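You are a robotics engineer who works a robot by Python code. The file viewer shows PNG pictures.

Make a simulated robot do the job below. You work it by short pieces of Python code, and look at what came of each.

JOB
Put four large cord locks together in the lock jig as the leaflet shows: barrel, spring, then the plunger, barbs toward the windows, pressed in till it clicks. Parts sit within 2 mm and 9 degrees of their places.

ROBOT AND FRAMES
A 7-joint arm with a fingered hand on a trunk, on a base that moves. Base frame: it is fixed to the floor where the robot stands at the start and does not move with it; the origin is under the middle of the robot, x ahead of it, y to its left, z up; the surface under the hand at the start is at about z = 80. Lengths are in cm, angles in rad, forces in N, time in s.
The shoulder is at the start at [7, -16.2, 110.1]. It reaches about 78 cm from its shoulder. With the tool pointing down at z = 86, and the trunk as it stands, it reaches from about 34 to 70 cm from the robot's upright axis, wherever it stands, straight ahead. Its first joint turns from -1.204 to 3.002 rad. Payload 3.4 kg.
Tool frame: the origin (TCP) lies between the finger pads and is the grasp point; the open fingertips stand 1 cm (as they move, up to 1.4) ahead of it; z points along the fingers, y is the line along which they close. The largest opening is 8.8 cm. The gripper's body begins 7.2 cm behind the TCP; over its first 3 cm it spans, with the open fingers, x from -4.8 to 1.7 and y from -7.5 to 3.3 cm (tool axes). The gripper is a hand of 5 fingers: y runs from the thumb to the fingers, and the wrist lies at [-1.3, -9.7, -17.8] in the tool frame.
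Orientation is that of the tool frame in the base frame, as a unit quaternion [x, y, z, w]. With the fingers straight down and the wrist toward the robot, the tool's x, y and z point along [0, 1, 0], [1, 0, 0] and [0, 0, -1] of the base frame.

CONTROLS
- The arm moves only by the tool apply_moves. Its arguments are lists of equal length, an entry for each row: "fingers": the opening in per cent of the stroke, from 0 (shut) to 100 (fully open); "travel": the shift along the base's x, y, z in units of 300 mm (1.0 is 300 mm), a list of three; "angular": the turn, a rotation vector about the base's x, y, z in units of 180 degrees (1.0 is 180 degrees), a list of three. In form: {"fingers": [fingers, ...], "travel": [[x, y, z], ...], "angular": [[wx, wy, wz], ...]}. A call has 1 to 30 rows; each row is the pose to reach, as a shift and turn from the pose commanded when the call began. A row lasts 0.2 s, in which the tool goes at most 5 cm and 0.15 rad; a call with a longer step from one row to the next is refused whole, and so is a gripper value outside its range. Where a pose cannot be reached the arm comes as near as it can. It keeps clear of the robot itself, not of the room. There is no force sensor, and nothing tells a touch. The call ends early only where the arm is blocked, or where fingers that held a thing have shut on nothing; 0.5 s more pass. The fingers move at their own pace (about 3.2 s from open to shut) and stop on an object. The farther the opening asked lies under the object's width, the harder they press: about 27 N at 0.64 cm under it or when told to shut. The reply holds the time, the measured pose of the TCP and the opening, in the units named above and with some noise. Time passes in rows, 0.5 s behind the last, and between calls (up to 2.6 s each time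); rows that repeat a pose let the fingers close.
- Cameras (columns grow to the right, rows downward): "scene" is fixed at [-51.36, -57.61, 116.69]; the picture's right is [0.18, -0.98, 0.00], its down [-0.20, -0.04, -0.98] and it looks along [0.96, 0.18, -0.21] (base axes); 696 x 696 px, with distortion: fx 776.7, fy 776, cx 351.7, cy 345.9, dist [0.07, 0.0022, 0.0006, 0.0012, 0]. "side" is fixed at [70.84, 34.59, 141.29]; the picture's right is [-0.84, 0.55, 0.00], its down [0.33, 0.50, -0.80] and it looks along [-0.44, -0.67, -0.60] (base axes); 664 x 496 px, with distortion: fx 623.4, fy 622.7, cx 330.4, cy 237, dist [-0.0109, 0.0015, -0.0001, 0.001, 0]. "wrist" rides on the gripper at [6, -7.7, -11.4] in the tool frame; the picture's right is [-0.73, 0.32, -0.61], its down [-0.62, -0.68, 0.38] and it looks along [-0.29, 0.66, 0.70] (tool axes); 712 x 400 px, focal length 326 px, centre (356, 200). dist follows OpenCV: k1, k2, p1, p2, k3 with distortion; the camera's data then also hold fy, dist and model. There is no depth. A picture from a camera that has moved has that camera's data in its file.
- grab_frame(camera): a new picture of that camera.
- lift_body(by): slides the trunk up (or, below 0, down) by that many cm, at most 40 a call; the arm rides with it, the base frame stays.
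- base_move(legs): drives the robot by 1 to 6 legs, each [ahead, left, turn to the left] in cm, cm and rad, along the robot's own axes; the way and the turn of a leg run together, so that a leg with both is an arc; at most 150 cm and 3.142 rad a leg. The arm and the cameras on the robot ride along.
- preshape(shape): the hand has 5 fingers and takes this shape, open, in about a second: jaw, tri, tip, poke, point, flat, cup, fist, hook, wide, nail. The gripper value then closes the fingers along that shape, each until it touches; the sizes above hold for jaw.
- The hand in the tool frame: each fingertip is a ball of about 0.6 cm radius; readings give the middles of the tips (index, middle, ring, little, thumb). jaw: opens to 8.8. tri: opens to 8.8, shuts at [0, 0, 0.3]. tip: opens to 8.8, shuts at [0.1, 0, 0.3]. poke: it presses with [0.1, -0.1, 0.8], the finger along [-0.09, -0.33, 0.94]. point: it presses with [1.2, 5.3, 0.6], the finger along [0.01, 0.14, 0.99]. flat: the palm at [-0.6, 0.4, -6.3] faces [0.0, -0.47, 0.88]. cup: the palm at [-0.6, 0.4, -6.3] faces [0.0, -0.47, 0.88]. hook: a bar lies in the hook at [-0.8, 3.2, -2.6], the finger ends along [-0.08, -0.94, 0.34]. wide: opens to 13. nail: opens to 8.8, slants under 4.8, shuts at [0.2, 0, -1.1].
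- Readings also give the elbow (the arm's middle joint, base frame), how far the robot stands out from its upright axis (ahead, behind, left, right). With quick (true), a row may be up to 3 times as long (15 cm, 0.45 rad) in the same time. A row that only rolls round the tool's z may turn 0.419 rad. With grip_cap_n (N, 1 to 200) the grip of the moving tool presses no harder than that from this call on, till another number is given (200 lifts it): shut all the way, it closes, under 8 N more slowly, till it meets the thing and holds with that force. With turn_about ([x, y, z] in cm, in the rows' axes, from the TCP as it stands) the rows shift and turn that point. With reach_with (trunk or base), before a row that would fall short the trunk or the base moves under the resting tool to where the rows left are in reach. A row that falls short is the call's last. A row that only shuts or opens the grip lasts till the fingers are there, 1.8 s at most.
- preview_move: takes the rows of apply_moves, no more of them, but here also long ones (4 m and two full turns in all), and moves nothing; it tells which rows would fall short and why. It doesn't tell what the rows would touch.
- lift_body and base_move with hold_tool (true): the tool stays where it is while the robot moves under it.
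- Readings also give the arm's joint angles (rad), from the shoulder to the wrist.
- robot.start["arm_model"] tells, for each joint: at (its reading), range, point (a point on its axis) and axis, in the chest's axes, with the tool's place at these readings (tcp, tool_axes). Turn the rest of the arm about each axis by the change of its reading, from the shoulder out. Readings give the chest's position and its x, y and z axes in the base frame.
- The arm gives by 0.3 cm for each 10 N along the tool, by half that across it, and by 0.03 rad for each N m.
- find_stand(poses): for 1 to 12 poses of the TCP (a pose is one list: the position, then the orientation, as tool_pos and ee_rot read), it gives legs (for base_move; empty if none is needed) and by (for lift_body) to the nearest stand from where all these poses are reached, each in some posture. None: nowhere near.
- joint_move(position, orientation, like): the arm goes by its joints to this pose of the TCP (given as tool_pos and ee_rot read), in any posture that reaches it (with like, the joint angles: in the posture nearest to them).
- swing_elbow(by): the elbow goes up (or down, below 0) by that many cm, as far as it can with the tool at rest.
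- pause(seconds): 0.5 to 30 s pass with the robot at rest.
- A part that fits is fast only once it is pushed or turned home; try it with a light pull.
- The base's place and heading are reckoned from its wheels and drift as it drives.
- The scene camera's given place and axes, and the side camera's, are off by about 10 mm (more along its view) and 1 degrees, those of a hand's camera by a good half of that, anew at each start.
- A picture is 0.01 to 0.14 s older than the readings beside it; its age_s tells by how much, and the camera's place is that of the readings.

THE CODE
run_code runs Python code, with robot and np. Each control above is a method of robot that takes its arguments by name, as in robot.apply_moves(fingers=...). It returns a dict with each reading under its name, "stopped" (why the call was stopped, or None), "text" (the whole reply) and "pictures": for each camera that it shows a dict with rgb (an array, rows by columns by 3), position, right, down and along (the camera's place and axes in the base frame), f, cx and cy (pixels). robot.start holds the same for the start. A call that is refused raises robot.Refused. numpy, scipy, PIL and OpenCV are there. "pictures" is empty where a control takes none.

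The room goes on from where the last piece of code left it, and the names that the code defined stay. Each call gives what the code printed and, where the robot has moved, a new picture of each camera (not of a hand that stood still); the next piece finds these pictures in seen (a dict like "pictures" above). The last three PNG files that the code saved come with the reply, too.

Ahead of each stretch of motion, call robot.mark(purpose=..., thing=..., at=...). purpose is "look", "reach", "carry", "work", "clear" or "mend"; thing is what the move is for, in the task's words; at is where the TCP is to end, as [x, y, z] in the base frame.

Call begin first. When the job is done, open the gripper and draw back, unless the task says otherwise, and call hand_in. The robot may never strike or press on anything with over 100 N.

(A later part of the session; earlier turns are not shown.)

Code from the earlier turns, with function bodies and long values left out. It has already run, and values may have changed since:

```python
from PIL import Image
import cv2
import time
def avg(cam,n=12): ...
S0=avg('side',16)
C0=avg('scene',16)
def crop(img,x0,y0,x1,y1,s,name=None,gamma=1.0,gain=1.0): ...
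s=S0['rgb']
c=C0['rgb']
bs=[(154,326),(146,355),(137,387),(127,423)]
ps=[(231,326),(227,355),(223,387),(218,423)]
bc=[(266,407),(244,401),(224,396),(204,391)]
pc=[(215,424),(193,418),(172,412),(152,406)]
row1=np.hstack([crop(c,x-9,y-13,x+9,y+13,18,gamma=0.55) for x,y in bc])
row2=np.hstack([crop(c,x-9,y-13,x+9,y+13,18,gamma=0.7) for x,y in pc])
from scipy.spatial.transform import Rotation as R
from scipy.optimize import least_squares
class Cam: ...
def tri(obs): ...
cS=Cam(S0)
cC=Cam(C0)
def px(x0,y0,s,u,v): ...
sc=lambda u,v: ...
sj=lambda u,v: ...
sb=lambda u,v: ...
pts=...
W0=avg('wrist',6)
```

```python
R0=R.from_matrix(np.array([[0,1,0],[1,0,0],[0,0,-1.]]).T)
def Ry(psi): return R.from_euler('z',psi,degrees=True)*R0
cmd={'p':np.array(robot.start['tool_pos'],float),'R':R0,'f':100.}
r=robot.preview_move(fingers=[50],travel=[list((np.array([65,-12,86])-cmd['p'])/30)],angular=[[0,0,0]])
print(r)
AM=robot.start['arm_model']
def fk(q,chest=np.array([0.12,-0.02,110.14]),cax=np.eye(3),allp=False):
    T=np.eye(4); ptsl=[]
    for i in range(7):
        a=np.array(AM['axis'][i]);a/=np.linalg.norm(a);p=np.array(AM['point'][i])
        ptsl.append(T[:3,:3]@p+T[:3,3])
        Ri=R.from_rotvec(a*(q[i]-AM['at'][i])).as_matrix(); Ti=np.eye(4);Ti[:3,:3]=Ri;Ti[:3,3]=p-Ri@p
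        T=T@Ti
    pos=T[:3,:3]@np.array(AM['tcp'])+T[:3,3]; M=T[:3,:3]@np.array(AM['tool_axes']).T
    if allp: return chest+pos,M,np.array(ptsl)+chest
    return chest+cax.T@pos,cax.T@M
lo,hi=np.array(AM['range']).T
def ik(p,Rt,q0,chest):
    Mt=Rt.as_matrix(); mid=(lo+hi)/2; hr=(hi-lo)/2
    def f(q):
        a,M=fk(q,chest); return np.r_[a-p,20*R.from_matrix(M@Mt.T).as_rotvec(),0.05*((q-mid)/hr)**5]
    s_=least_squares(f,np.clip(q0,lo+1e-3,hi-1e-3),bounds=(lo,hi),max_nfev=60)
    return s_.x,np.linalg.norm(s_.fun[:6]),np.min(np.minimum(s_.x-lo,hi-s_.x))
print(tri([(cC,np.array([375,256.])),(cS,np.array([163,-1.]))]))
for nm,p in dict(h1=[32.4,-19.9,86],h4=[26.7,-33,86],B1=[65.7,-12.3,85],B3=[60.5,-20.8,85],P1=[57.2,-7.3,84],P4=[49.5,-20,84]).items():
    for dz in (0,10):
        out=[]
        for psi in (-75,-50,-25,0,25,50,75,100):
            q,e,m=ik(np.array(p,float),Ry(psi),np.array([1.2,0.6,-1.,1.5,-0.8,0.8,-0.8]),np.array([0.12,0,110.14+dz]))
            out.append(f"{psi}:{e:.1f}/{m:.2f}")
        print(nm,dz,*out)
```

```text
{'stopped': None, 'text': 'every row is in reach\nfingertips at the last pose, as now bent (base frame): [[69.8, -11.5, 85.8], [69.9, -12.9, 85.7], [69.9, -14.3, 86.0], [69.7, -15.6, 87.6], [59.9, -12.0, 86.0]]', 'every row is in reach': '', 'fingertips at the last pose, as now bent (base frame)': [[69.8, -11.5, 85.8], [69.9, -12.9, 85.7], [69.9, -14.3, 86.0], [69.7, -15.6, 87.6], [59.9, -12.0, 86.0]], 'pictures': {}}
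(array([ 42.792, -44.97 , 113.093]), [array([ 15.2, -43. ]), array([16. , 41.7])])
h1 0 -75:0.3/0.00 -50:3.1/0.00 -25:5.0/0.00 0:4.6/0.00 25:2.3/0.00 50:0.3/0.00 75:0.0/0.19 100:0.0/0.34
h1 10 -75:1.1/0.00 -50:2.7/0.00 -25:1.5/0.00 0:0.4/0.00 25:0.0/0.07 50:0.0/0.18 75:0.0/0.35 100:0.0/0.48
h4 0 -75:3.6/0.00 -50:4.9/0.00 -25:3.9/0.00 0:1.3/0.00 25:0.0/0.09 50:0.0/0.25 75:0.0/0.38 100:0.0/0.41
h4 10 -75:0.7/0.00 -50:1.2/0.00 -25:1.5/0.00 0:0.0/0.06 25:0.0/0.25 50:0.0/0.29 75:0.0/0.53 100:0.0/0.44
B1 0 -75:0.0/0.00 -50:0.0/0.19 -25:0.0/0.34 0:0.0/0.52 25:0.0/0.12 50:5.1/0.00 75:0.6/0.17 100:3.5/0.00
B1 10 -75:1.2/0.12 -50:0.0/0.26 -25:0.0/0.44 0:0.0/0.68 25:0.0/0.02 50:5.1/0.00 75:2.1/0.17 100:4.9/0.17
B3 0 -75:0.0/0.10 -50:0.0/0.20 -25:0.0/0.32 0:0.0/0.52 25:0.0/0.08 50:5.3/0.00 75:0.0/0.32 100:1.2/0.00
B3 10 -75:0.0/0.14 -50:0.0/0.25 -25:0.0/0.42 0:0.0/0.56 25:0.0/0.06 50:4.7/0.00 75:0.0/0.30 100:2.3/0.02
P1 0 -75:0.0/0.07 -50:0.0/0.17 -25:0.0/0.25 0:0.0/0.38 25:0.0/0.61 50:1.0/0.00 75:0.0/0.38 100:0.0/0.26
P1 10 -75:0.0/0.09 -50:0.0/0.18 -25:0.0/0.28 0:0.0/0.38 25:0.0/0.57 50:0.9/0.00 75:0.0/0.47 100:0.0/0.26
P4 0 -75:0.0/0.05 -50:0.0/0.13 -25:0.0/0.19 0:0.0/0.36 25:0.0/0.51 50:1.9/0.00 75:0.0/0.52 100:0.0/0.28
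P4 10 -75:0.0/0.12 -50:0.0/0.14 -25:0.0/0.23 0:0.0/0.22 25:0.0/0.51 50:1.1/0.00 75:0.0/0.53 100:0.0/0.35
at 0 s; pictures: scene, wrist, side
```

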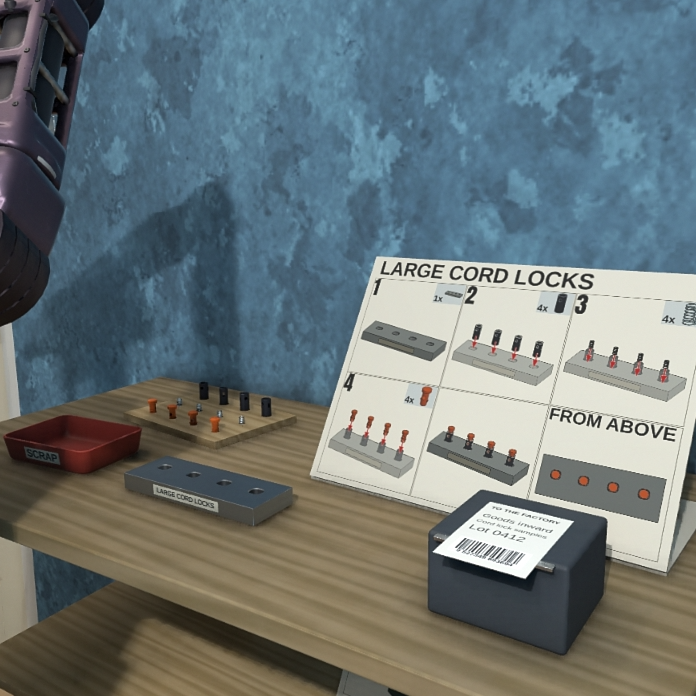

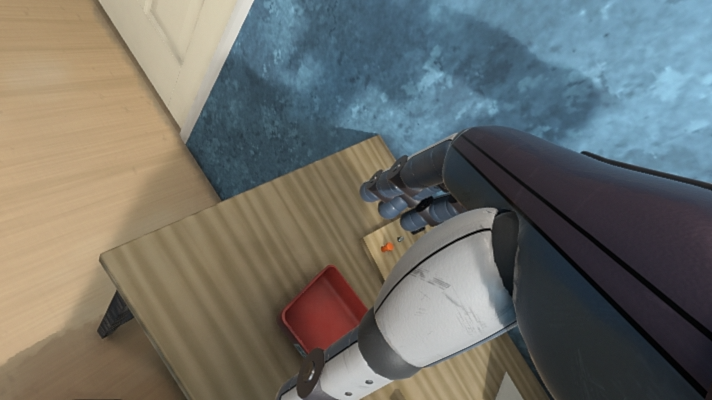

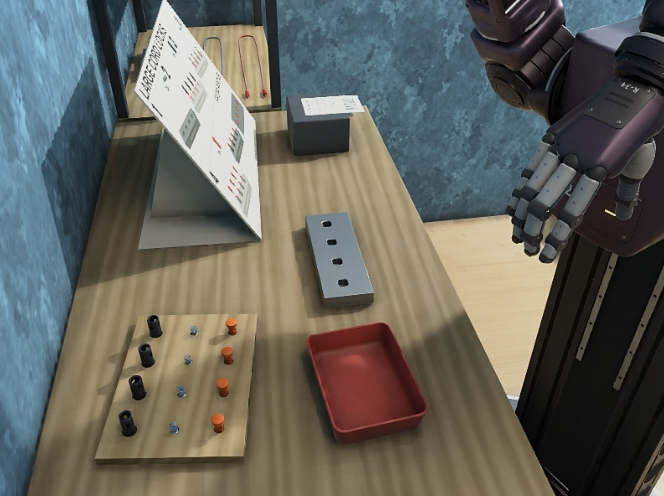

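```python
print(tri([(cC,np.array([375,256.])),(cS,np.array([134,90.]))]),tri([(cC,np.array([310,476.])),(cS,np.array([261,238.]))]))
def ik2(p,Rt,q0,chest):
    Mt=Rt.as_matrix(); mid=(lo+hi)/2; hr=(hi-lo)/2
    def f(q):
        a,M=fk(q,chest); return np.r_[a-p,20*R.from_matrix(M@Mt.T).as_rotvec(),0.3*((q-mid)/hr)**3]
    s_=least_squares(f,np.clip(q0,lo+1e-3,hi-1e-3),bounds=(lo,hi),max_nfev=40)
    return s_.x,np.linalg.norm(s_.fun[:6]),np.min(np.minimum(s_.x-lo,hi-s_.x))
t0=time.time()
for dz in (15,22):
  for nm,p in dict(h1=[32.4,-19.9,85],h1u=[32.4,-19.9,91],h4=[26.7,-33,85],h4u=[26.7,-33,91],B1=[65.7,-12.3,83],B3=[60.5,-20.8,83],P1=[57.2,-7.3,83],P4=[49.5,-20,83]).items():
        out=[];q=np.array([1.2,0.6,-1.,1.5,-0.8,0.8,-0.8])
        for psi in (-75,-50,-25,0,25,50,75,100):
            q,e,m=ik2(np.array(p,float),Ry(psi),q,np.array([0.12,0,110.14+dz]))
            out.append(f"{psi}:{e:.1f}/{m:.2f}")
            if psi==25: q25=q
        print(nm,dz,*out,q25.round(2))
print(time.time()-t0)
```

```text
(array([ 50.396, -42.371, 107.996]), [array([ 2.9, -6. ]), array([3. , 6.4])]) (array([ 36.384, -36.914,  82.076]), [array([ 5.3, -4.7]), array([4. , 3.8])])
h1 15 -75:0.8/0.00 -50:2.2/0.00 -25:1.6/0.00 0:1.0/0.00 25:0.0/0.08 50:0.0/0.23 75:1.6/0.00 100:6.1/0.00 [-0.18  1.13 -0.57  2.27 -2.79  0.8  -2.5 ]
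h1u 15 -75:1.1/0.00 -50:2.7/0.00 -25:1.5/0.00 0:0.4/0.00 25:0.0/0.07 50:0.0/0.10 75:3.2/0.00 100:8.0/0.00 [-0.02  1.32 -0.65  2.44 -2.71  0.87 -2.35]
h4 15 -75:1.7/0.00 -50:2.2/0.00 -25:4.2/0.00 0:2.6/0.00 25:0.2/0.00 50:0.0/0.21 75:0.0/0.06 100:1.1/0.00 [ 1.6   1.74 -2.57  2.1  -2.86  0.19 -2.34]
h4u 15 -75:0.7/0.00 -50:1.0/0.00 -25:0.0/0.02 0:0.0/0.12 25:2.3/0.00 50:6.7/0.00 75:0.0/0.12 100:0.0/0.00 [-1.15  1.09  0.58  2.32 -2.28  0.68 -3.  ]
B1 15 -75:3.1/0.17 -50:0.4/0.19 -25:0.0/0.59 0:0.0/0.68 25:1.0/0.00 50:5.6/0.00 75:4.1/0.00 100:7.2/0.00 [ 1.24  0.35 -1.94  0.77 -1.58  0.35 -3.  ]
B3 15 -75:0.0/0.19 -50:0.0/0.34 -25:0.0/0.39 0:0.0/0.46 25:0.4/0.00 50:0.0/0.00 75:1.7/0.00 100:5.1/0.00 [ 1.29  0.64 -2.04  1.08 -1.59  0.26 -3.  ]
P1 15 -75:0.0/0.08 -50:0.0/0.21 -25:0.0/0.34 0:0.0/0.27 25:0.0/0.48 50:1.2/0.00 75:0.9/0.00 100:3.5/0.00 [ 1.17  0.51 -1.8   1.32 -2.38  0.56 -2.27]
P4 15 -75:0.0/0.14 -50:0.0/0.19 -25:0.0/0.15 0:0.0/0.10 25:0.0/0.42 50:0.0/0.00 75:1.5/0.00 100:4.5/0.00 [ 1.    0.96 -1.64  1.65 -2.45  0.51 -2.42]
h1 22 -75:0.0/0.00 -50:1.0/0.00 -25:2.2/0.00 0:1.5/0.00 25:0.0/0.00 50:0.0/0.22 75:0.0/0.06 100:3.3/0.00 [-0.18  0.98 -0.64  2.03 -2.86  0.65 -2.59]
h1u 22 -75:0.7/0.00 -50:2.1/0.00 -25:1.7/0.00 0:1.1/0.00 25:0.0/0.05 50:0.0/0.24 75:1.3/0.00 100:5.7/0.00 [-0.16  1.12 -0.61  2.24 -2.81  0.77 -2.49]
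h4 22 -75:0.0/0.00 -50:2.8/0.00 -25:0.4/0.00 0:0.0/0.09 25:0.0/0.20 50:0.0/0.10 75:1.5/0.00 100:5.5/0.00 [-0.7   1.25 -0.26  1.88 -2.66  0.16 -2.7 ]
h4u 22 -75:1.4/0.00 -50:2.3/0.00 -25:0.1/0.00 0:0.0/0.20 25:0.0/0.00 50:0.0/0.19 75:0.1/0.00 100:1.9/0.00 [-1.15  1.26  0.28  2.08 -2.39  0.27 -2.92]
B1 22 -75:5.6/0.17 -50:3.2/0.17 -25:1.4/0.17 0:0.8/0.18 25:2.8/0.00 50:3.8/0.00 75:6.3/0.00 100:9.1/0.00 [ 1.09  0.23 -1.99  0.56 -1.58  0.21 -3.  ]
B3 22 -75:1.3/0.17 -50:0.0/0.50 -25:0.0/0.36 0:0.0/0.48 25:0.0/0.00 50:1.3/0.02 75:3.9/0.00 100:6.7/0.00 [ 1.21  0.35 -2.57  0.65 -2.59 -0.24 -1.56]
P1 22 -75:1.1/0.18 -50:0.0/0.30 -25:0.0/0.35 0:0.0/0.18 25:0.0/0.47 50:0.0/0.00 75:0.8/0.00 100:4.1/0.00 [ 1.04  0.39 -1.83  1.03 -2.39  0.39 -2.31]
P4 22 -75:0.0/0.19 -50:0.0/0.25 -25:0.0/0.03 0:0.1/0.00 25:0.0/0.35 50:0.0/0.13 75:0.0/0.00 100:1.9/0.00 [ 0.84  0.83 -1.59  1.41 -2.52  0.37 -2.44]
3.963649272918701
at 0 s; pictures: none, as the robot has not moved
```

```python
AX=np.array(AM['axis']);AX/=np.linalg.norm(AX,axis=1)[:,None];PT=np.array(AM['point']);Q0=np.array(AM['at'])
def rod(a,t):
    K=np.array([[0,-a[2],a[1]],[a[2],0,-a[0]],[-a[1],a[0],0]])
    return np.eye(3)+np.sin(t)[:,None,None]*K+(1-np.cos(t))[:,None,None]*(K@K)
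def fkb(Q):
    n=len(Q);M=np.tile(np.eye(3),(n,1,1));t=np.zeros((n,3));A=[];Pp=[]
    for i in range(7):
        A.append(M@AX[i]);Pp.append(M@PT[i]+t)
        Ri=rod(AX[i],Q[:,i]-Q0[i]); ti=PT[i]-Ri@PT[i]
        t=t+np.einsum('nij,nj->ni',M,ti); M=M@Ri
    return M@np.array(AM['tcp'])+t,M@np.array(AM['tool_axes']).T,np.stack(A,1),np.stack(Pp,1)
rng=np.random.default_rng(0)
def iks(p,Rt,chest,n=120):
    Q=rng.uniform([0,0,-2.2,.5,-2.7,0.1,-2.8],[2.5,1.5,0,2.3,1,1.3,1],(n,7)); Mt=Rt.as_matrix()
    for it in range(30):
        a,M,A,Pp=fkb(Q)
        e=np.c_[p-chest-a,20*R.from_matrix(Mt@M.transpose(0,2,1)).as_rotvec()]
        J=np.concatenate([np.cross(A,a[:,None]-Pp),20*A],2).transpose(0,2,1)
        dq=np.einsum('nji,nj->ni',J,np.linalg.solve(J@J.transpose(0,2,1)+2*np.eye(6),e[...,None])[...,0])
        Q=np.clip(Q+np.clip(dq,-.4,.4),lo,hi)
    ok=np.linalg.norm(e,axis=1)<0.1
    ok&=(Pp[:,3,1]<-14)&(Q[:,5]>0.15)
    m=np.minimum(Q-lo,hi-Q).min(1); m[~ok]=-1
    i=np.argmax(m); return m[i],Q[i],Pp[i,3]+chest
t0=time.time()
for dx,dz in ((0,0),(0,10),(0,15),(-5,5),(-5,10)):
  print('dx,dz',dx,dz)
  for nm,p in dict(h1=[32.4,-19.9,85],h1u=[32.4,-19.9,90],h4=[26.7,-33,85],h4u=[26.7,-33,90],B1=[65.7,-12.3,83],B3=[60.5,-20.8,83],P1=[57.2,-7.3,83],P4=[49.5,-20,83]).items():
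        out=[]
        for psi in (-50,-25,0,25,50,75,100):
            m,q,el=iks(np.array(p,float),Ry(psi),np.array([0.12+dx,0,110.14+dz]),60)
            out.append(f"{psi}:{m:.2f}")
            if psi==25: q25=q;e25=el
        print(nm,*out,q25.round(2),e25.round(0))
print(time.time()-t0)
```

```text
dx,dz 0 0
h1 -50:-1.00 -25:-1.00 0:-1.00 25:-1.00 50:0.04 75:0.20 100:0.35 [ 1.23  1.55 -1.64  2.51 -2.43  0.91 -2.25] [ 10. -47. 109.]
h1u -50:-1.00 -25:-1.00 0:-1.00 25:-1.00 50:0.00 75:0.17 100:0.31 [ 1.63  1.6  -1.77  2.51 -2.13  1.01 -2.36] [  9. -47. 110.]
h4 -50:-1.00 -25:-1.00 0:-1.00 25:0.09 50:0.26 75:0.39 100:0.49 [ 2.36  2.38 -2.21  2.42 -1.79  1.33  2.86] [ -6. -39.  94.]
h4u -50:-1.00 -25:-1.00 0:-1.00 25:0.06 50:0.22 75:0.36 100:0.40 [-0.13  2.5  -1.01  2.45  1.46  0.44  0.15] [ 12. -37. 133.]
B1 -50:0.26 -25:0.40 0:0.60 25:0.12 50:0.62 75:-1.00 100:-1.00 [ 1.56  0.51 -1.94  1.13 -1.58  0.6  -2.88] [ 35. -29. 109.]
B3 -50:0.21 -25:0.41 0:0.61 25:0.10 50:0.58 75:0.37 100:-1.00 [ 1.66  0.8  -2.07  1.41 -1.58  0.52 -2.9 ] [ 30. -37. 111.]
P1 -50:0.17 -25:0.30 0:0.43 25:0.63 50:0.11 75:0.55 100:0.33 [ 1.54  0.64 -1.85  1.65 -2.12  0.78 -2.29] [ 33. -32. 108.]
P4 -50:0.13 -25:0.22 0:0.45 25:0.55 50:0.15 75:0.60 100:0.37 [ 1.6   1.1  -1.94  1.97 -2.12  0.69 -2.44] [ 23. -42. 110.]
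dx,dz 0 10
h1 -50:-1.00 -25:-1.00 0:-1.00 25:0.10 50:0.23 75:0.37 100:0.51 [-0.01  1.3  -0.69  2.41 -2.74  0.85 -2.34] [  9. -45. 110.]
h1u -50:-1.00 -25:-1.00 0:-1.00 25:-1.00 50:0.12 75:0.27 100:0.41 [ 0.16  1.43 -0.74  2.51 -2.62  0.9  -2.28] [ 10. -46. 114.]
h4 -50:-1.00 -25:0.04 0:0.14 25:0.28 50:0.42 75:0.55 100:0.45 [-0.23  1.87 -0.93  2.24  2.25  0.32 -0.94] [ 10. -46. 126.]
h4u -50:-1.00 -25:-1.00 0:0.03 25:0.17 50:0.32 75:0.46 100:0.53 [-0.02  2.01 -1.06  2.34  2.24  0.24 -0.87] [  9. -45. 131.]
B1 -50:0.35 -25:0.52 0:0.68 25:0.22 50:0.39 75:-1.00 100:-1.00 [ 0.81  0.13 -0.25  0.89 -2.64  1.06  2.76] [ 31. -20. 101.]
B3 -50:0.31 -25:0.50 0:0.54 25:0.19 50:0.69 75:-1.00 100:-1.00 [ 0.6   0.3  -0.1   1.21 -2.55  1.22  2.68] [ 26. -25.  97.]
P1 -50:0.19 -25:0.26 0:0.41 25:0.55 50:0.25 75:0.60 100:0.29 [ 1.35  0.56 -1.91  1.47 -2.31  0.61 -2.2 ] [ 34. -30. 113.]
P4 -50:0.16 -25:0.27 0:0.20 25:0.48 50:0.35 75:0.66 100:0.42 [ 1.24  1.02 -1.83  1.79 -2.39  0.55 -2.35] [ 24. -41. 113.]
dx,dz 0 15
h1 -50:-1.00 -25:-1.00 0:-1.00 25:0.06 50:0.27 75:0.50 100:0.63 [-0.37  0.2   0.24  2.27 -2.56  1.36  2.67] [ -1. -23.  96.]
h1u -50:-1.00 -25:-1.00 0:-1.00 25:0.10 50:0.23 75:0.37 100:0.51 [-0.07  1.28 -0.61  2.41 -2.72  0.86 -2.38] [  9. -45. 115.]
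h4 -50:-1.00 -25:0.01 0:0.16 25:0.41 50:0.55 75:0.67 100:0.54 [-0.73  1.75 -0.51  2.1   2.18  0.37 -0.91] [ 12. -47. 127.]
h4u -50:-1.00 -25:0.02 0:0.02 25:0.28 50:0.42 75:0.55 100:0.44 [-0.31  1.89 -0.87  2.24  2.2   0.35 -0.87] [ 11. -46. 132.]
B1 -50:-1.00 -25:0.59 0:0.68 25:0.04 50:-1.00 75:-1.00 100:-1.00 [ 0.83  0.01  0.06  0.63 -2.82  0.9   2.52] [ 32. -17. 106.]
B3 -50:0.37 -25:0.45 0:0.48 25:0.10 50:0.67 75:-1.00 100:-1.00 [ 0.6   0.1   0.22  1.05 -2.76  1.16  2.39] [ 27. -20. 101.]
P1 -50:0.23 -25:0.37 0:0.33 25:0.48 50:0.34 75:0.65 100:-1.00 [ 1.18  0.51 -1.81  1.32 -2.38  0.56 -2.27] [ 33. -29. 114.]
P4 -50:0.21 -25:0.19 0:0.10 25:0.45 50:0.40 75:0.74 100:0.44 [ 0.87  0.96 -1.46  1.65 -2.41  0.57 -2.55] [ 23. -40. 112.]
dx,dz -5 5
h1 -50:-1.00 -25:0.02 0:0.04 25:0.13 50:0.19 75:0.45 100:0.53 [ 1.18  1.36 -1.7   2.38 -2.54  0.81 -2.22] [ 10. -46. 111.]
h1u -50:0.00 -25:-1.00 0:-1.00 25:0.06 50:0.14 75:0.38 100:0.42 [ 1.2   1.42 -1.52  2.46 -2.31  0.92 -2.33] [  9. -46. 113.]
h4 -50:0.01 -25:0.03 0:0.12 25:0.27 50:0.43 75:0.59 100:0.44 [-0.61  2.24 -0.61  2.24  1.97  0.48 -0.32] [ 14. -41. 128.]
h4u -50:-1.00 -25:-1.00 0:0.05 25:0.20 50:0.37 75:0.53 100:0.49 [-0.24  2.24 -0.75  2.31  1.89  0.24 -0.25] [  8. -42. 132.]
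B1 -50:-1.00 -25:0.48 0:0.52 25:0.26 50:-1.00 75:-1.00 100:-1.00 [ 1.33  0.16 -1.7   0.3  -1.2   0.69  2.68] [ 32. -18. 108.]
B3 -50:0.35 -25:0.53 0:0.70 25:0.16 50:0.49 75:-1.00 100:-1.00 [ 0.84  0.24 -0.06  0.97 -2.61  1.25  2.61] [ 26. -23.  97.]
P1 -50:0.22 -25:0.37 0:0.55 25:0.52 50:0.41 75:0.45 100:-1.00 [ 1.53  0.46 -2.05  1.28 -1.92  0.52 -2.43] [ 31. -27. 113.]
P4 -50:0.21 -25:0.29 0:0.44 25:0.50 50:0.43 75:0.57 100:0.26 [ 1.54  0.92 -2.04  1.67 -2.06  0.5  -2.5 ] [ 23. -39. 113.]
dx,dz -5 10
h1 -50:-1.00 -25:0.02 0:0.02 25:0.24 50:0.25 75:0.54 100:0.60 [ 0.43  1.26 -1.02  2.27 -2.61  0.83 -2.38] [  8. -45. 110.]
h1u -50:-1.00 -25:0.02 0:0.04 25:0.13 50:0.09 75:0.45 100:0.48 [ 1.16  1.36 -1.68  2.38 -2.53  0.82 -2.22] [ 10. -46. 116.]
h4 -50:0.00 -25:0.03 0:0.16 25:0.37 50:0.53 75:0.67 100:0.41 [-0.57  1.89 -0.5   2.14  2.39  0.27 -0.95] [  9. -46. 126.]
h4u -50:0.00 -25:0.03 0:0.12 25:0.27 50:0.43 75:0.59 100:0.43 [ 0.18  1.86 -0.98  2.24 -2.54  0.18 -2.32] [  2. -46. 127.]
B1 -50:-1.00 -25:-1.00 0:0.15 25:-1.00 50:-1.00 75:-1.00 100:-1.00 [ 1.21  0.18 -1.41  0.35 -1.54  0.61 -3.  ] [ 31. -17. 109.]
B3 -50:0.40 -25:0.58 0:0.67 25:0.30 50:-1.00 75:-1.00 100:-1.00 [ 1.44 -0.1   2.25  0.81  1.95  0.81  1.56] [ 33. -15. 114.]
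P1 -50:0.27 -25:0.41 0:0.54 25:0.51 50:0.46 75:0.27 100:-1.00 [ 1.42  0.41 -2.05  1.16 -1.96  0.44 -2.44] [ 31. -26. 114.]
P4 -50:0.22 -25:0.35 0:0.32 25:0.55 50:0.51 75:0.59 100:0.25 [ 1.4   0.87 -2.02  1.56 -2.18  0.42 -2.44] [ 23. -38. 115.]
4.547515392303467
at 0 s; pictures: none, as the robot has not moved
```

```python
cW0=Cam(W0)
print('table corner',cW0.atz(np.array([100,255.]),80.5),cW0.atz(np.array([379,134.]),80.5),'floor corner',cW0.atz(np.array([187,145.]),0),cW0.atz(np.array([95,0.]),0),'foot',cW0.atz(np.array([100,335.]),0))
def prev(poses,stand=(0,0,0,0)):
    bx,by,h,dz=stand; Rh=R.from_euler('z',-h,degrees=True)
    tr=[];an=[]
    for p,psi in poses:
        pp=Rh.apply(np.array(p,float)-[bx,by,dz]); Rt=Rh*Ry(psi)
        tr.append(list((pp-cmd['p'])/30)); an.append(list((Rt*cmd['R'].inv()).as_rotvec()/np.pi))
    try: return robot.preview_move(fingers=[50]*len(tr),travel=tr,angular=an)['text'].split('\nfingertips')[0]
    except robot.Refused as e: return 'REF '+str(e)
Hh=[[32.4,-19.9],[30.5,-24.3],[28.6,-28.6],[26.7,-33]];Bb=[[65.7,-12.3],[63.1,-16.5],[60.5,-20.8],[58,-25]];Pp_=[[57.2,-7.3],[54.6,-11.6],[52.1,-15.8],[49.5,-20]]
rotB=[-9,47,-61,15];rotP=[67,-11,-36,52]
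for st in [(6,24,0,0),(6,24,0,8),(10,28,-20,5),(3,15,0,8)]:
    print('STAND',st)
    for nm,src,rot in (('B',Bb,rotB),('P',Pp_,rotP)):
        seq=[]
        for i in range(4):
            pp=-20
            seq+=[(src[i]+[90],pp-rot[i]),(src[i]+[83],pp-rot[i]),(src[i]+[90],pp-rot[i]),(Hh[i]+[90],pp),(Hh[i]+[84],pp),(Hh[i]+[90],pp)]
        print(nm,prev(seq,st))
```

```text
table corner [33.257 23.375 80.5  ] [82.312  2.125 80.5  ] floor corner [101.414  42.473   0.   ] [128.724 104.665   0.   ] foot [34.624 19.734  0.   ]
STAND (6, 24, 0, 0)
B would fall short: row 13, 14, 15, 16, 22, 23, 24 (row 13: joint 7 at its end (1 is at the shoulder); short by 22.4 cm and 0.785 rad; another posture of the arm reaches the last pose; with reach_with the robot looks for a place from which the rows are in reach)
P would fall short: row 4, 5, 6, 7, 13, 14, 15, 16, 19 (row 4: joint 3, 6 at its end (1 is at the shoulder); short by 23.1 cm and 0.96 rad; another posture of the arm reaches the last pose; with reach_with the robot looks for a place from which the rows are in reach)
STAND (6, 24, 0, 8)
B would fall short: row 13, 14, 15 (row 13: joint 7 at its end (1 is at the shoulder); short by 20.4 cm and 0.716 rad; another posture of the arm reaches the last pose; with reach_with the robot looks for a place from which the rows are in reach)
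P would fall short: row 13, 22, 23 (row 13: joint 7 at its end (1 is at the shoulder); short by 4.2 cm and 0.122 rad; another posture of the arm reaches the last pose; with reach_with the robot looks for a place from which the rows are in reach)
STAND (10, 28, -20, 5)
B would fall short: row 13, 14, 15, 16, 22, 23, 24 (row 13: joint 7 at its end (1 is at the shoulder); short by 24.3 cm and 0.855 rad; another posture of the arm reaches the last pose; with reach_with the robot looks for a place from which the rows are in reach)
P would fall short: row 13, 14, 15, 16, 22, 23, 24 (row 13: joint 7 at its end (1 is at the shoulder); short by 9.1 cm and 0.244 rad; another posture of the arm reaches the last pose; with reach_with the robot looks for a place from which the rows are in reach)
STAND (3, 15, 0, 8)
B would fall short: row 4, 6, 13, 14, 15, 16 (row 4: joint 4 at its end (1 is at the shoulder); short by 0.8 cm and 0.0 rad; another posture of the arm reaches the last pose; with reach_with the robot looks for a place from which the rows are in reach)
P would fall short: row 4, 6 (row 4: joint 4 at its end (1 is at the shoulder); short by 2.4 cm and 0.105 rad; another posture of the arm reaches the last pose; with reach_with the robot looks for a place from which the rows are in reach)
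at 0 s; pictures: scene, wrist, side
```

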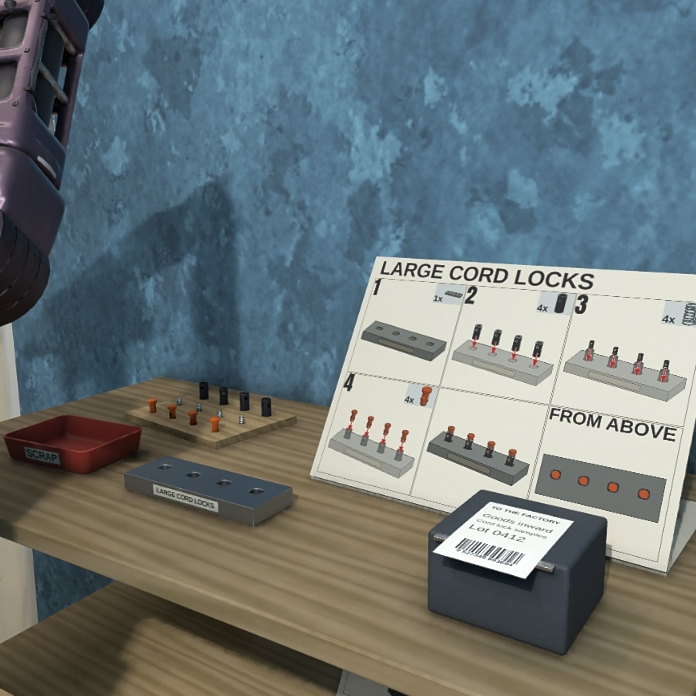

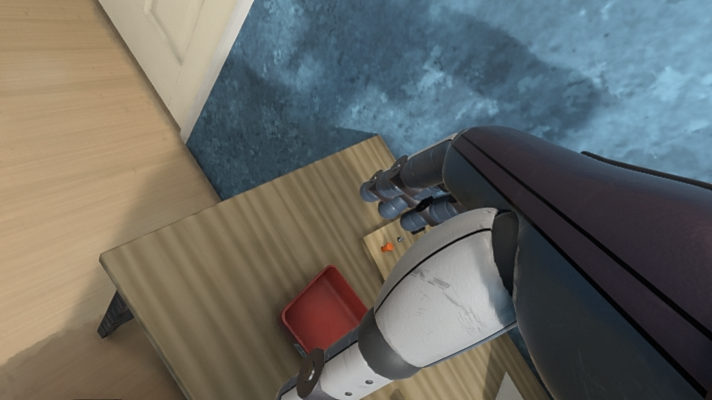

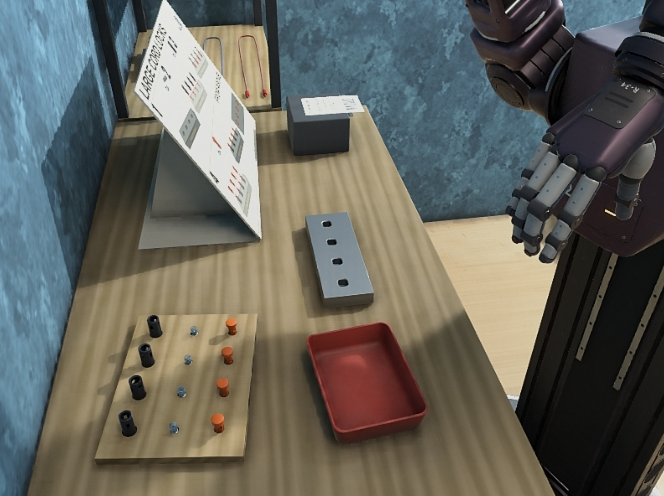

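```python
import re
def yawrange(p,st,c=-30):
    out=[]
    for sg in (-1,1):
        ys=[c+sg*10*k for k in range(0,11)]
        t=prev([([52,-12,95],c)]+[(p,y) for y in ys],st)
        m=re.search(r'row (\d+)',t)
        if 'every row' in t: out.append(ys[-1])
        else:
            k=int(m.group(1))-2; out.append(ys[k-1] if k>0 else None)
    return out
t0=time.time()
for st in [(6,24,0,6),(8,30,0,6),(2,22,0,4),(10,27,-20,6)]:
    print(st,{nm:yawrange(p,st) for nm,p in dict(h1u=Hh[0]+[90],h1=Hh[0]+[84],h4=Hh[3]+[84],B2=Bb[1]+[83],B3=Bb[2]+[83],P1=Pp_[0]+[83],P3=Pp_[2]+[83],P4=Pp_[3]+[83]).items()})
print(time.time()-t0)
```

```text
(6, 24, 0, 6) {'h1u': [-130, 70], 'h1': [-130, 70], 'h4': [-130, 70], 'B2': [-110, 0], 'B3': [-120, 0], 'P1': [-130, 20], 'P3': [-130, 10], 'P4': [-130, 0]}
(8, 30, 0, 6) {'h1u': [None, None], 'h1': [None, None], 'h4': [None, None], 'B2': [None, None], 'B3': [None, None], 'P1': [None, None], 'P3': [None, None], 'P4': [None, None]}
(2, 22, 0, 4) {'h1u': [-130, 0], 'h1': [-130, 70], 'h4': [-130, 70], 'B2': [-100, 0], 'B3': [-110, 0], 'P1': [-110, 20], 'P3': [-130, 10], 'P4': [-130, 10]}
(10, 27, -20, 6) {'h1u': [-70, 70], 'h1': [-90, 0], 'h4': [-130, -30], 'B2': [-100, 0], 'B3': [-110, -10], 'P1': [-130, 20], 'P3': [-130, 10], 'P4': [-130, 0]}
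46.62801671028137
at 0 s; pictures: scene, wrist, side
```

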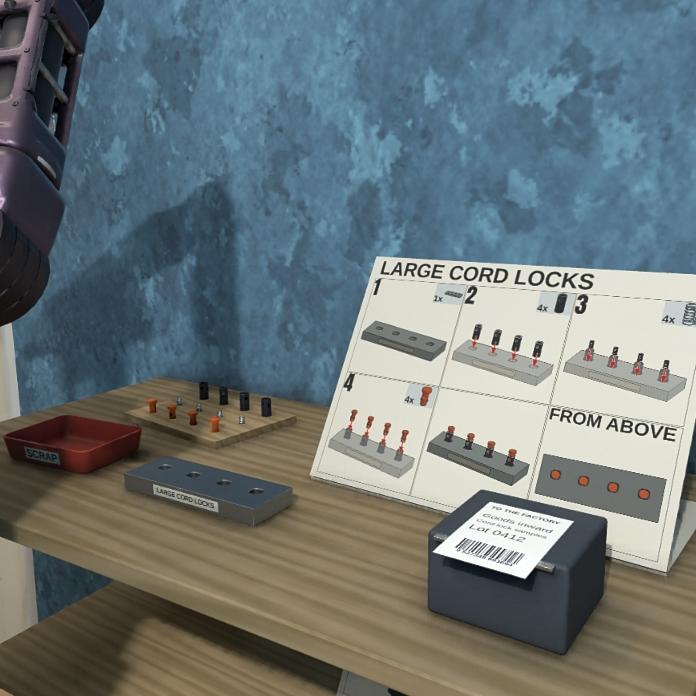

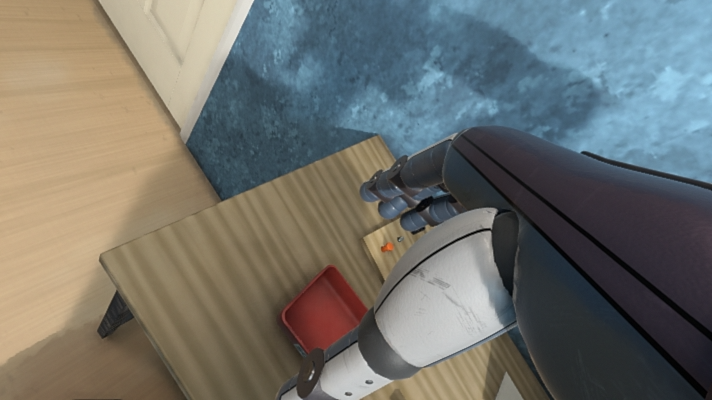

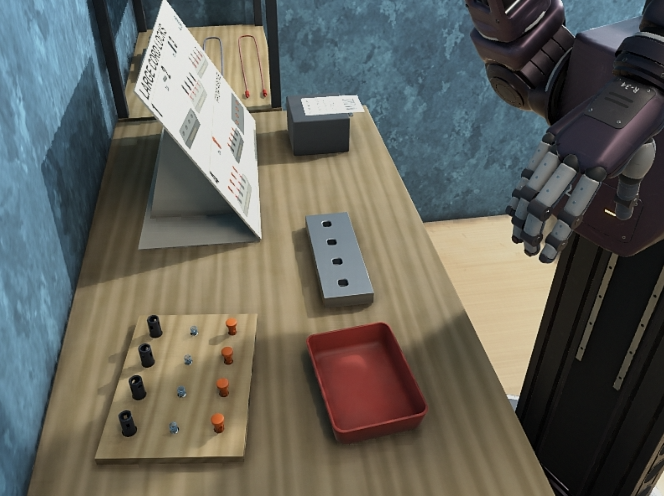

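```python
LOG=[]
def show(r):
    print({k:r.get(k) for k in ('stopped','t','tool_pos','ee_rot','finger_gap','fingertips','joint angles','elbow','robot x, y, heading','chest position')})
robot.mark(purpose='reach',thing='barrel',at=[65.7,-12.3,85])
r=robot.base_move(legs=[[4,23,0]]); print(r['text']); LOG.append(r)
r=robot.lift_body(by=6); show(r); LOG.append(r)
r=robot.preshape(shape='tri'); print(r['text']); LOG.append(r)
```

```text
t: 2.1
tool_pos: [35.15, 34.23, 110.57]
ee_rot: [0.707, 0.708, -0.001, -0.001]
finger_gap: 8.77
shape: jaw
fingertips: [[0.46, 4.92, 0.19], [-0.89, 5.03, 0.33], [-2.42, 4.93, 0.03], [-3.59, 4.8, -1.66], [0.02, -5.01, 0.12]]
joint angles: [2.52, 0.047, -1.62, 2.021, -1.309, 1.41, -1.196]
elbow: [28.9, 8.07, 135.09]
trunk travel left (down, up): [-58.7, 35.3]
robot x, y, heading: [3.93, 22.79, -0.005]
stands out: [37.8, 26.1, 26.1, 26.1]
chest position: [4.02, 22.64, 110.06]
chest axes: [[1.0, -0.0003, -0.0004], [0.0003, 1.0, 0.0001], [0.0004, -0.0001, 1.0]]
{'stopped': None, 't': 3.5, 'tool_pos': [35.2, 34.3, 116.4], 'ee_rot': [0.707, 0.708, 0.0, -0.001], 'finger_gap': 8.77, 'fingertips': [[0.46, 4.92, 0.19], [-0.89, 5.03, 0.33], [-2.42, 4.93, 0.03], [-3.59, 4.8, -1.66], [0.02, -5.01, 0.12]], 'joint angles': [2.519, 0.045, -1.621, 2.023, -1.312, 1.408, -1.192], 'elbow': [29.1, 7.98, 141.11], 'robot x, y, heading': [3.94, 22.8, -0.005], 'chest position': [3.87, 22.66, 116.13]}
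t: 4.4
tool_pos: [35.18, 34.29, 116.45]
ee_rot: [0.707, 0.708, 0.0, -0.001]
finger_gap: 8.64
shape: tri
fingertips: [[0.72, 4.91, 0.15], [-0.71, 4.97, 0.27], [-2.13, -0.73, -4.15], [-3.09, -0.7, -4.72], [0.02, -5.01, 0.12]]
joint angles: [2.519, 0.045, -1.62, 2.023, -1.311, 1.408, -1.192]
elbow: [29.1, 7.98, 141.11]
trunk travel left (down, up): [-64.7, 29.3]
robot x, y, heading: [3.94, 22.8, -0.005]
stands out: [37.8, 26.1, 26.1, 26.1]
chest position: [3.86, 22.66, 116.13]
chest axes: [[1.0, -0.0004, -0.0003], [0.0004, 1.0, 0.0006], [0.0003, -0.0006, 1.0]]
at 4 s; pictures: scene, wrist, side
```

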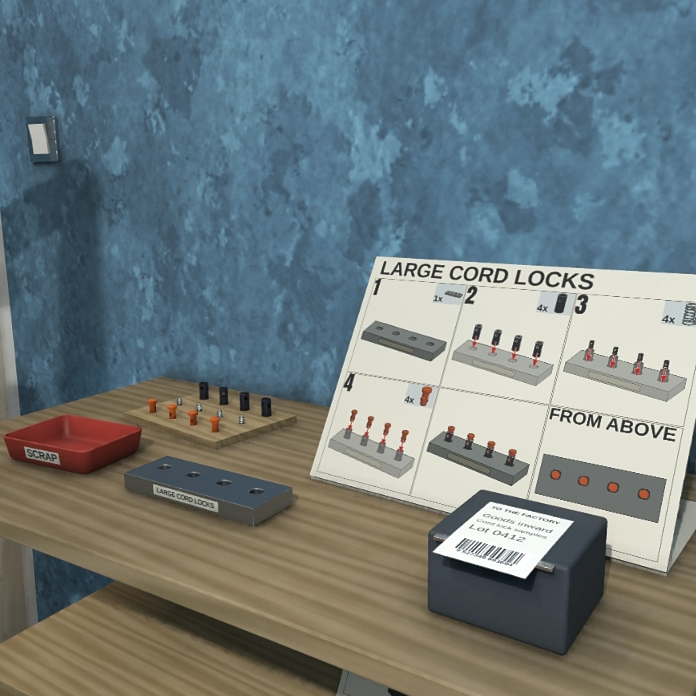

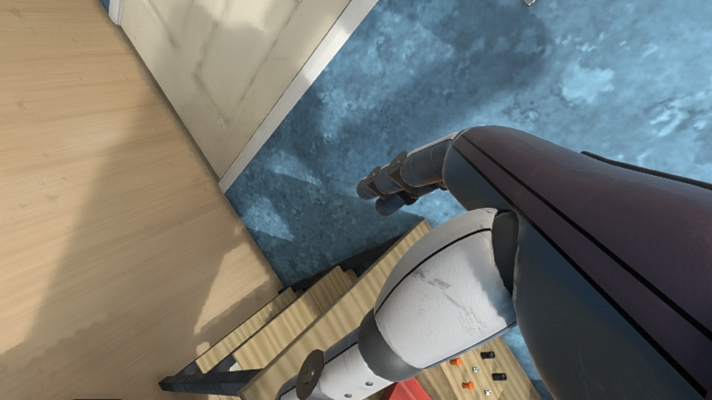

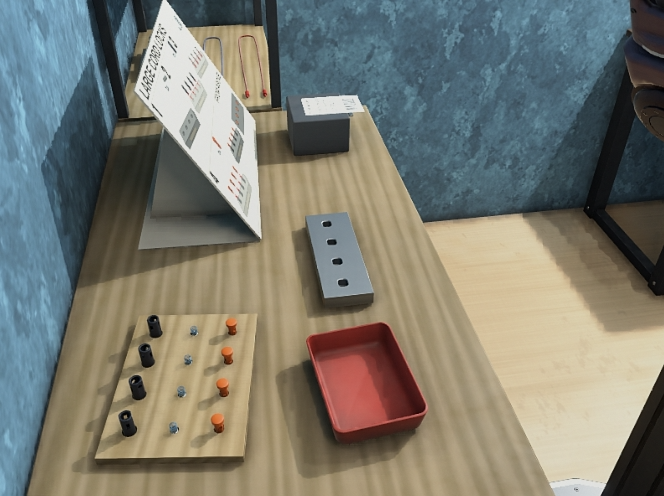

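```python
S1=avg('side',8); C1=avg('scene',8); W1=avg('wrist',3)
cmd={'p':np.mean([LOG[1]['tool_pos'],LOG[2]['tool_pos']],0),'R':R0,'f':100.}
def wrist_in_tool(pic,r):
    Rt=R.from_quat(r['ee_rot']).as_matrix(); cw=Cam(pic)
    return Rt.T@(cw.pos-np.array(r['tool_pos'])),cw.M@Rt
print(wrist_in_tool(W0,robot.start)); print(wrist_in_tool(W1,LOG[2]))
WP,WM=wrist_in_tool(W0,robot.start)
import copy
def wcam(p,Rt):
    o=copy.copy(cW0); M=Rt.as_matrix(); o.pos=np.array(p)+M@WP; o.M=WM@M.T; return o
X0={k:tri([(cC,a),(cS,b)])[0] for k,(a,b) in pts.items()}
tiles=[]
for p,psi in [([45,6,104],-45),([50,-8,97],-45),([55,-19,91],-42),([58,-25,88],-40)]:
    im=W1['rgb'].astype(np.uint8).copy(); cw=wcam(p,Ry(psi))
    for k,X in X0.items():
        u=cw.proj(X-[0,0,1])
        if (X-cw.pos)@cw.M[2]>1: cv2.circle(im,tuple(int(a) for a in u),3,(0,255,0),-1); cv2.putText(im,k,tuple(int(a)+3 for a in u),0,0.35,(255,255,0))
    tiles.append(im[:,:520])
Image.fromarray(np.vstack([np.hstack(tiles[:2]),np.hstack(tiles[2:])])).save('a.png')
```

```text
(array([  5.911,  -7.762, -11.37 ]), array([[-0.728,  0.322, -0.605],
       [-0.622, -0.682,  0.384],
       [-0.289,  0.656,  0.697]]))
(array([  5.957,  -7.588, -11.441]), array([[-0.727,  0.322, -0.606],
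       [-0.622, -0.682,  0.384],
       [-0.29 ,  0.657,  0.696]]))
at 4 s; pictures: a.png
```

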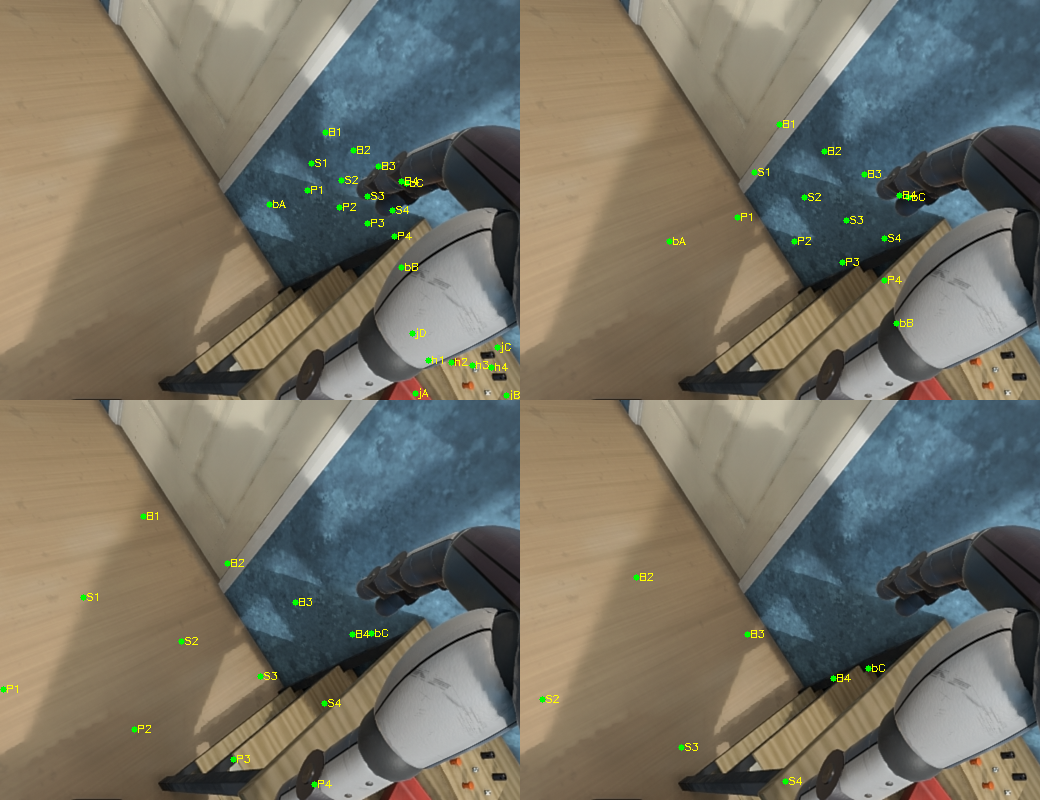

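```python
from scipy.spatial.transform import Slerp
from scipy.ndimage import gaussian_filter1d
WP=np.array([6,-7.7,-11.4])
OBS=[]
def send(rows,keep=True,**kw):
    tr=[list(map(float,(np.array(p)-cmd['p'])/30)) for p,_,_ in rows]
    an=[list(map(float,(Rt*cmd['R'].inv()).as_rotvec()/np.pi)) for _,Rt,_ in rows]
    fi=[float(f) for _,_,f in rows]
    r=robot.apply_moves(fingers=fi,travel=tr,angular=an,**kw)
    cmd.update(p=np.array(rows[-1][0],float),R=rows[-1][1],f=fi[-1])
    r['cmd']=dict(cmd); LOG.append(r)
    e=(R.from_quat(r['ee_rot'])*cmd['R'].inv()).as_rotvec()
    print('t',r['t'],'stop',r['stopped'],'cmd',cmd['p'],'err',np.array(r['tool_pos'])-cmd['p'],'rot',e,'gap',r['finger_gap'],'tips',[r['fingertips'][i] for i in (0,1,4)],'q',np.round(r['joint angles'],2))
    if r['stopped']: print(r['text']); raise RuntimeError('stopped')
    return r
def plan(wps,R1=None,f1=None,step=3.5,astep=0.13,rspan=(0,1),smooth=1.0,fspan=(0,1),nmin=1):
    """rounded polyline through wps with eased ends; turn over the part rspan of the way"""
    W=np.array([cmd['p']]+[np.array(w,float) for w in wps]); R1=cmd['R'] if R1 is None else R1; f1=cmd['f'] if f1 is None else f1
    d=np.r_[0,np.cumsum(np.linalg.norm(np.diff(W,axis=0),axis=1)+1e-6)]; L=d[-1]
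    ss=np.linspace(0,L,401); Pq=np.stack([np.interp(ss,d,W[:,k]) for k in range(3)],1)
    if len(W)>2 and smooth>0:
        ext=np.vstack([2*Pq[0]-Pq[:0:-1],Pq,2*Pq[-1]-Pq[-2::-1]]); Pq=gaussian_filter1d(ext,smooth/(L/400),axis=0)[400:801]
    rv=(R1*cmd['R'].inv()).as_rotvec(); u=np.linspace(0,1,401)
    fr=np.clip((u-rspan[0])/(rspan[1]-rspan[0]),0,1); ff=np.clip((u-fspan[0])/(fspan[1]-fspan[0]),0,1)
    sm=(ss[1:]+ss[:-1])/2; v=np.minimum(step,np.sqrt(min(step,0.6)**2+2*0.8*np.minimum(sm,L-sm)))
    dt=np.maximum(np.linalg.norm(np.diff(Pq,axis=0),axis=1)/v,np.diff(fr)*np.linalg.norm(rv)/astep)+1e-9
    T=np.r_[0,np.cumsum(dt)]; n=max(nmin,int(np.ceil(T[-1]))); uu=np.interp(np.arange(1,n+1)/n*T[-1],T,u)
    return [(np.array([np.interp(a,u,Pq[:,k]) for k in range(3)]),R.from_rotvec(rv*np.interp(a,u,fr))*cmd['R'],cmd['f']+(f1-cmd['f'])*np.interp(a,u,ff)) for a in uu]
def check(rows):
    tr=[list(map(float,(np.array(p)-cmd['p'])/30)) for p,_,_ in rows]
    an=[list(map(float,(Rt*cmd['R'].inv()).as_rotvec()/np.pi)) for _,Rt,_ in rows]
    t=robot.preview_move(fingers=[float(f) for _,_,f in rows],travel=tr,angular=an)['text'].split('\nfingertips')[0]
    if 'every row' not in t: raise RuntimeError(t)
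def go(wps,R1=None,f1=None,chk=True,cap=None,**kw):
    rows=plan(wps,R1,f1,**kw)
    if chk: check(rows)
    return send(rows,**({'grip_cap_n':cap} if cap else {}))
def snap(name,n=2):
    o={'name':name,'r':LOG[-1],'cmd':dict(cmd)}
    for c_ in ('wrist','side','scene'): o[c_]=avg(c_,n); o[c_].pop('frames')
    OBS.append(o); cw=Cam(o['wrist']); Mt=(WM.T@cw.M).T
    o['Mt']=Mt; o['pt']=cw.pos-Mt@WP
    print(len(OBS)-1,name,'tcp from cam - cmd',o['pt']-cmd['p'],R.from_matrix(Mt@cmd['R'].as_matrix().T).as_rotvec())
    return o
robot.mark(purpose='reach',thing='barrel',at=[58,-25,84])
r=go([[50,-8,97]],Ry(-45),40,step=4.5)
print(r['pictures'].keys(), r['pictures']['wrist']['position'] if 'wrist' in r['pictures'] else None)
o=snap('in1'); print(o['wrist']['position'])
```

```text
t 8.9 stop None cmd [50. -8. 97.] err [0.13 0.02 0.08] rot [-0.003  0.001  0.   ] gap 3.45 tips [[0.69, 2.37, 0.29], [-0.83, 2.31, 0.44], [-0.02, -2.36, 0.16]] q [ 2.31  1.   -2.57  2.14 -2.09  1.26 -1.18]
dict_keys([]) None
0 in1 tcp from cam - cmd [ 0.06  -0.167  0.054] [-0.003  0.002  0.001]
[ 48.87   1.55 108.43]
at 9 s; pictures: scene, wrist, side
```

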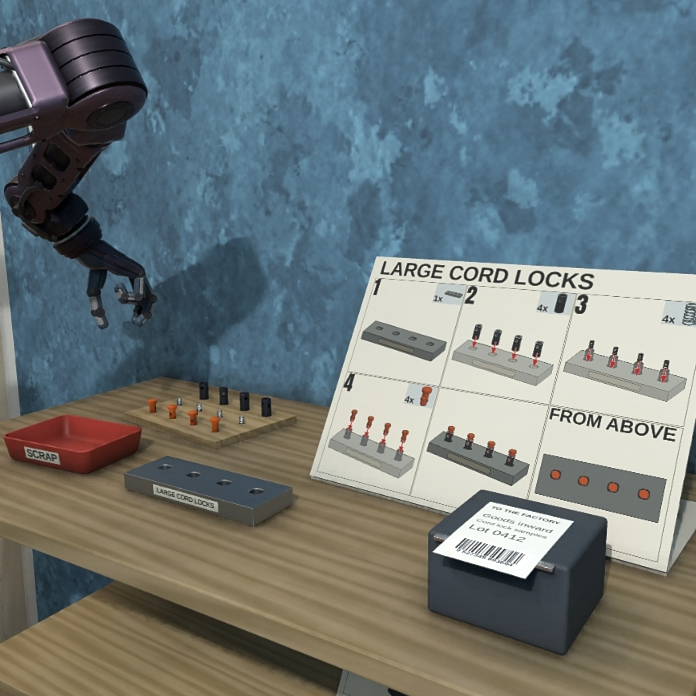

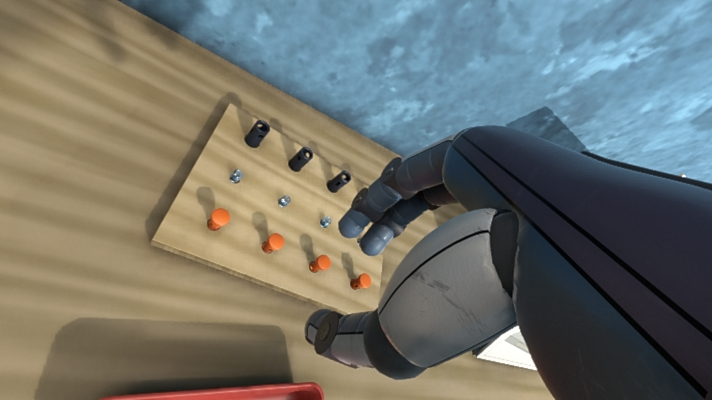

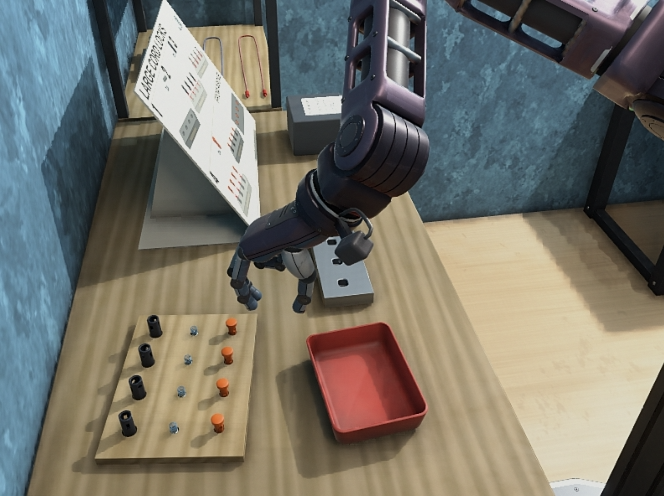

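```python
r=go([[55,-19,91]],Ry(-42),40); print(r['elbow'],r['chest position'],r['robot x, y, heading'])
o=snap('in2',3)
crop(o['wrist']['rgb'],0,80,420,400,3,'a.png',gamma=0.7)
```

```text
t 10.8 stop None cmd [ 55. -19.  91.] err [ 0.03 -0.11  0.19] rot [ 0.002  0.005 -0.002] gap 3.45 tips [[0.69, 2.37, 0.29], [-0.83, 2.31, 0.44], [-0.02, -2.36, 0.16]] q [ 1.82  1.22 -2.13  1.71 -2.21  1.08 -1.67]
[23.46, -21.46, 117.44] [3.96, 22.49, 115.94] [3.94, 22.8, -0.005]
1 in2 tcp from cam - cmd [ 0.043 -0.224  0.043] [0.    0.007 0.001]
at 11 s; pictures: scene, wrist, side, a.png
```

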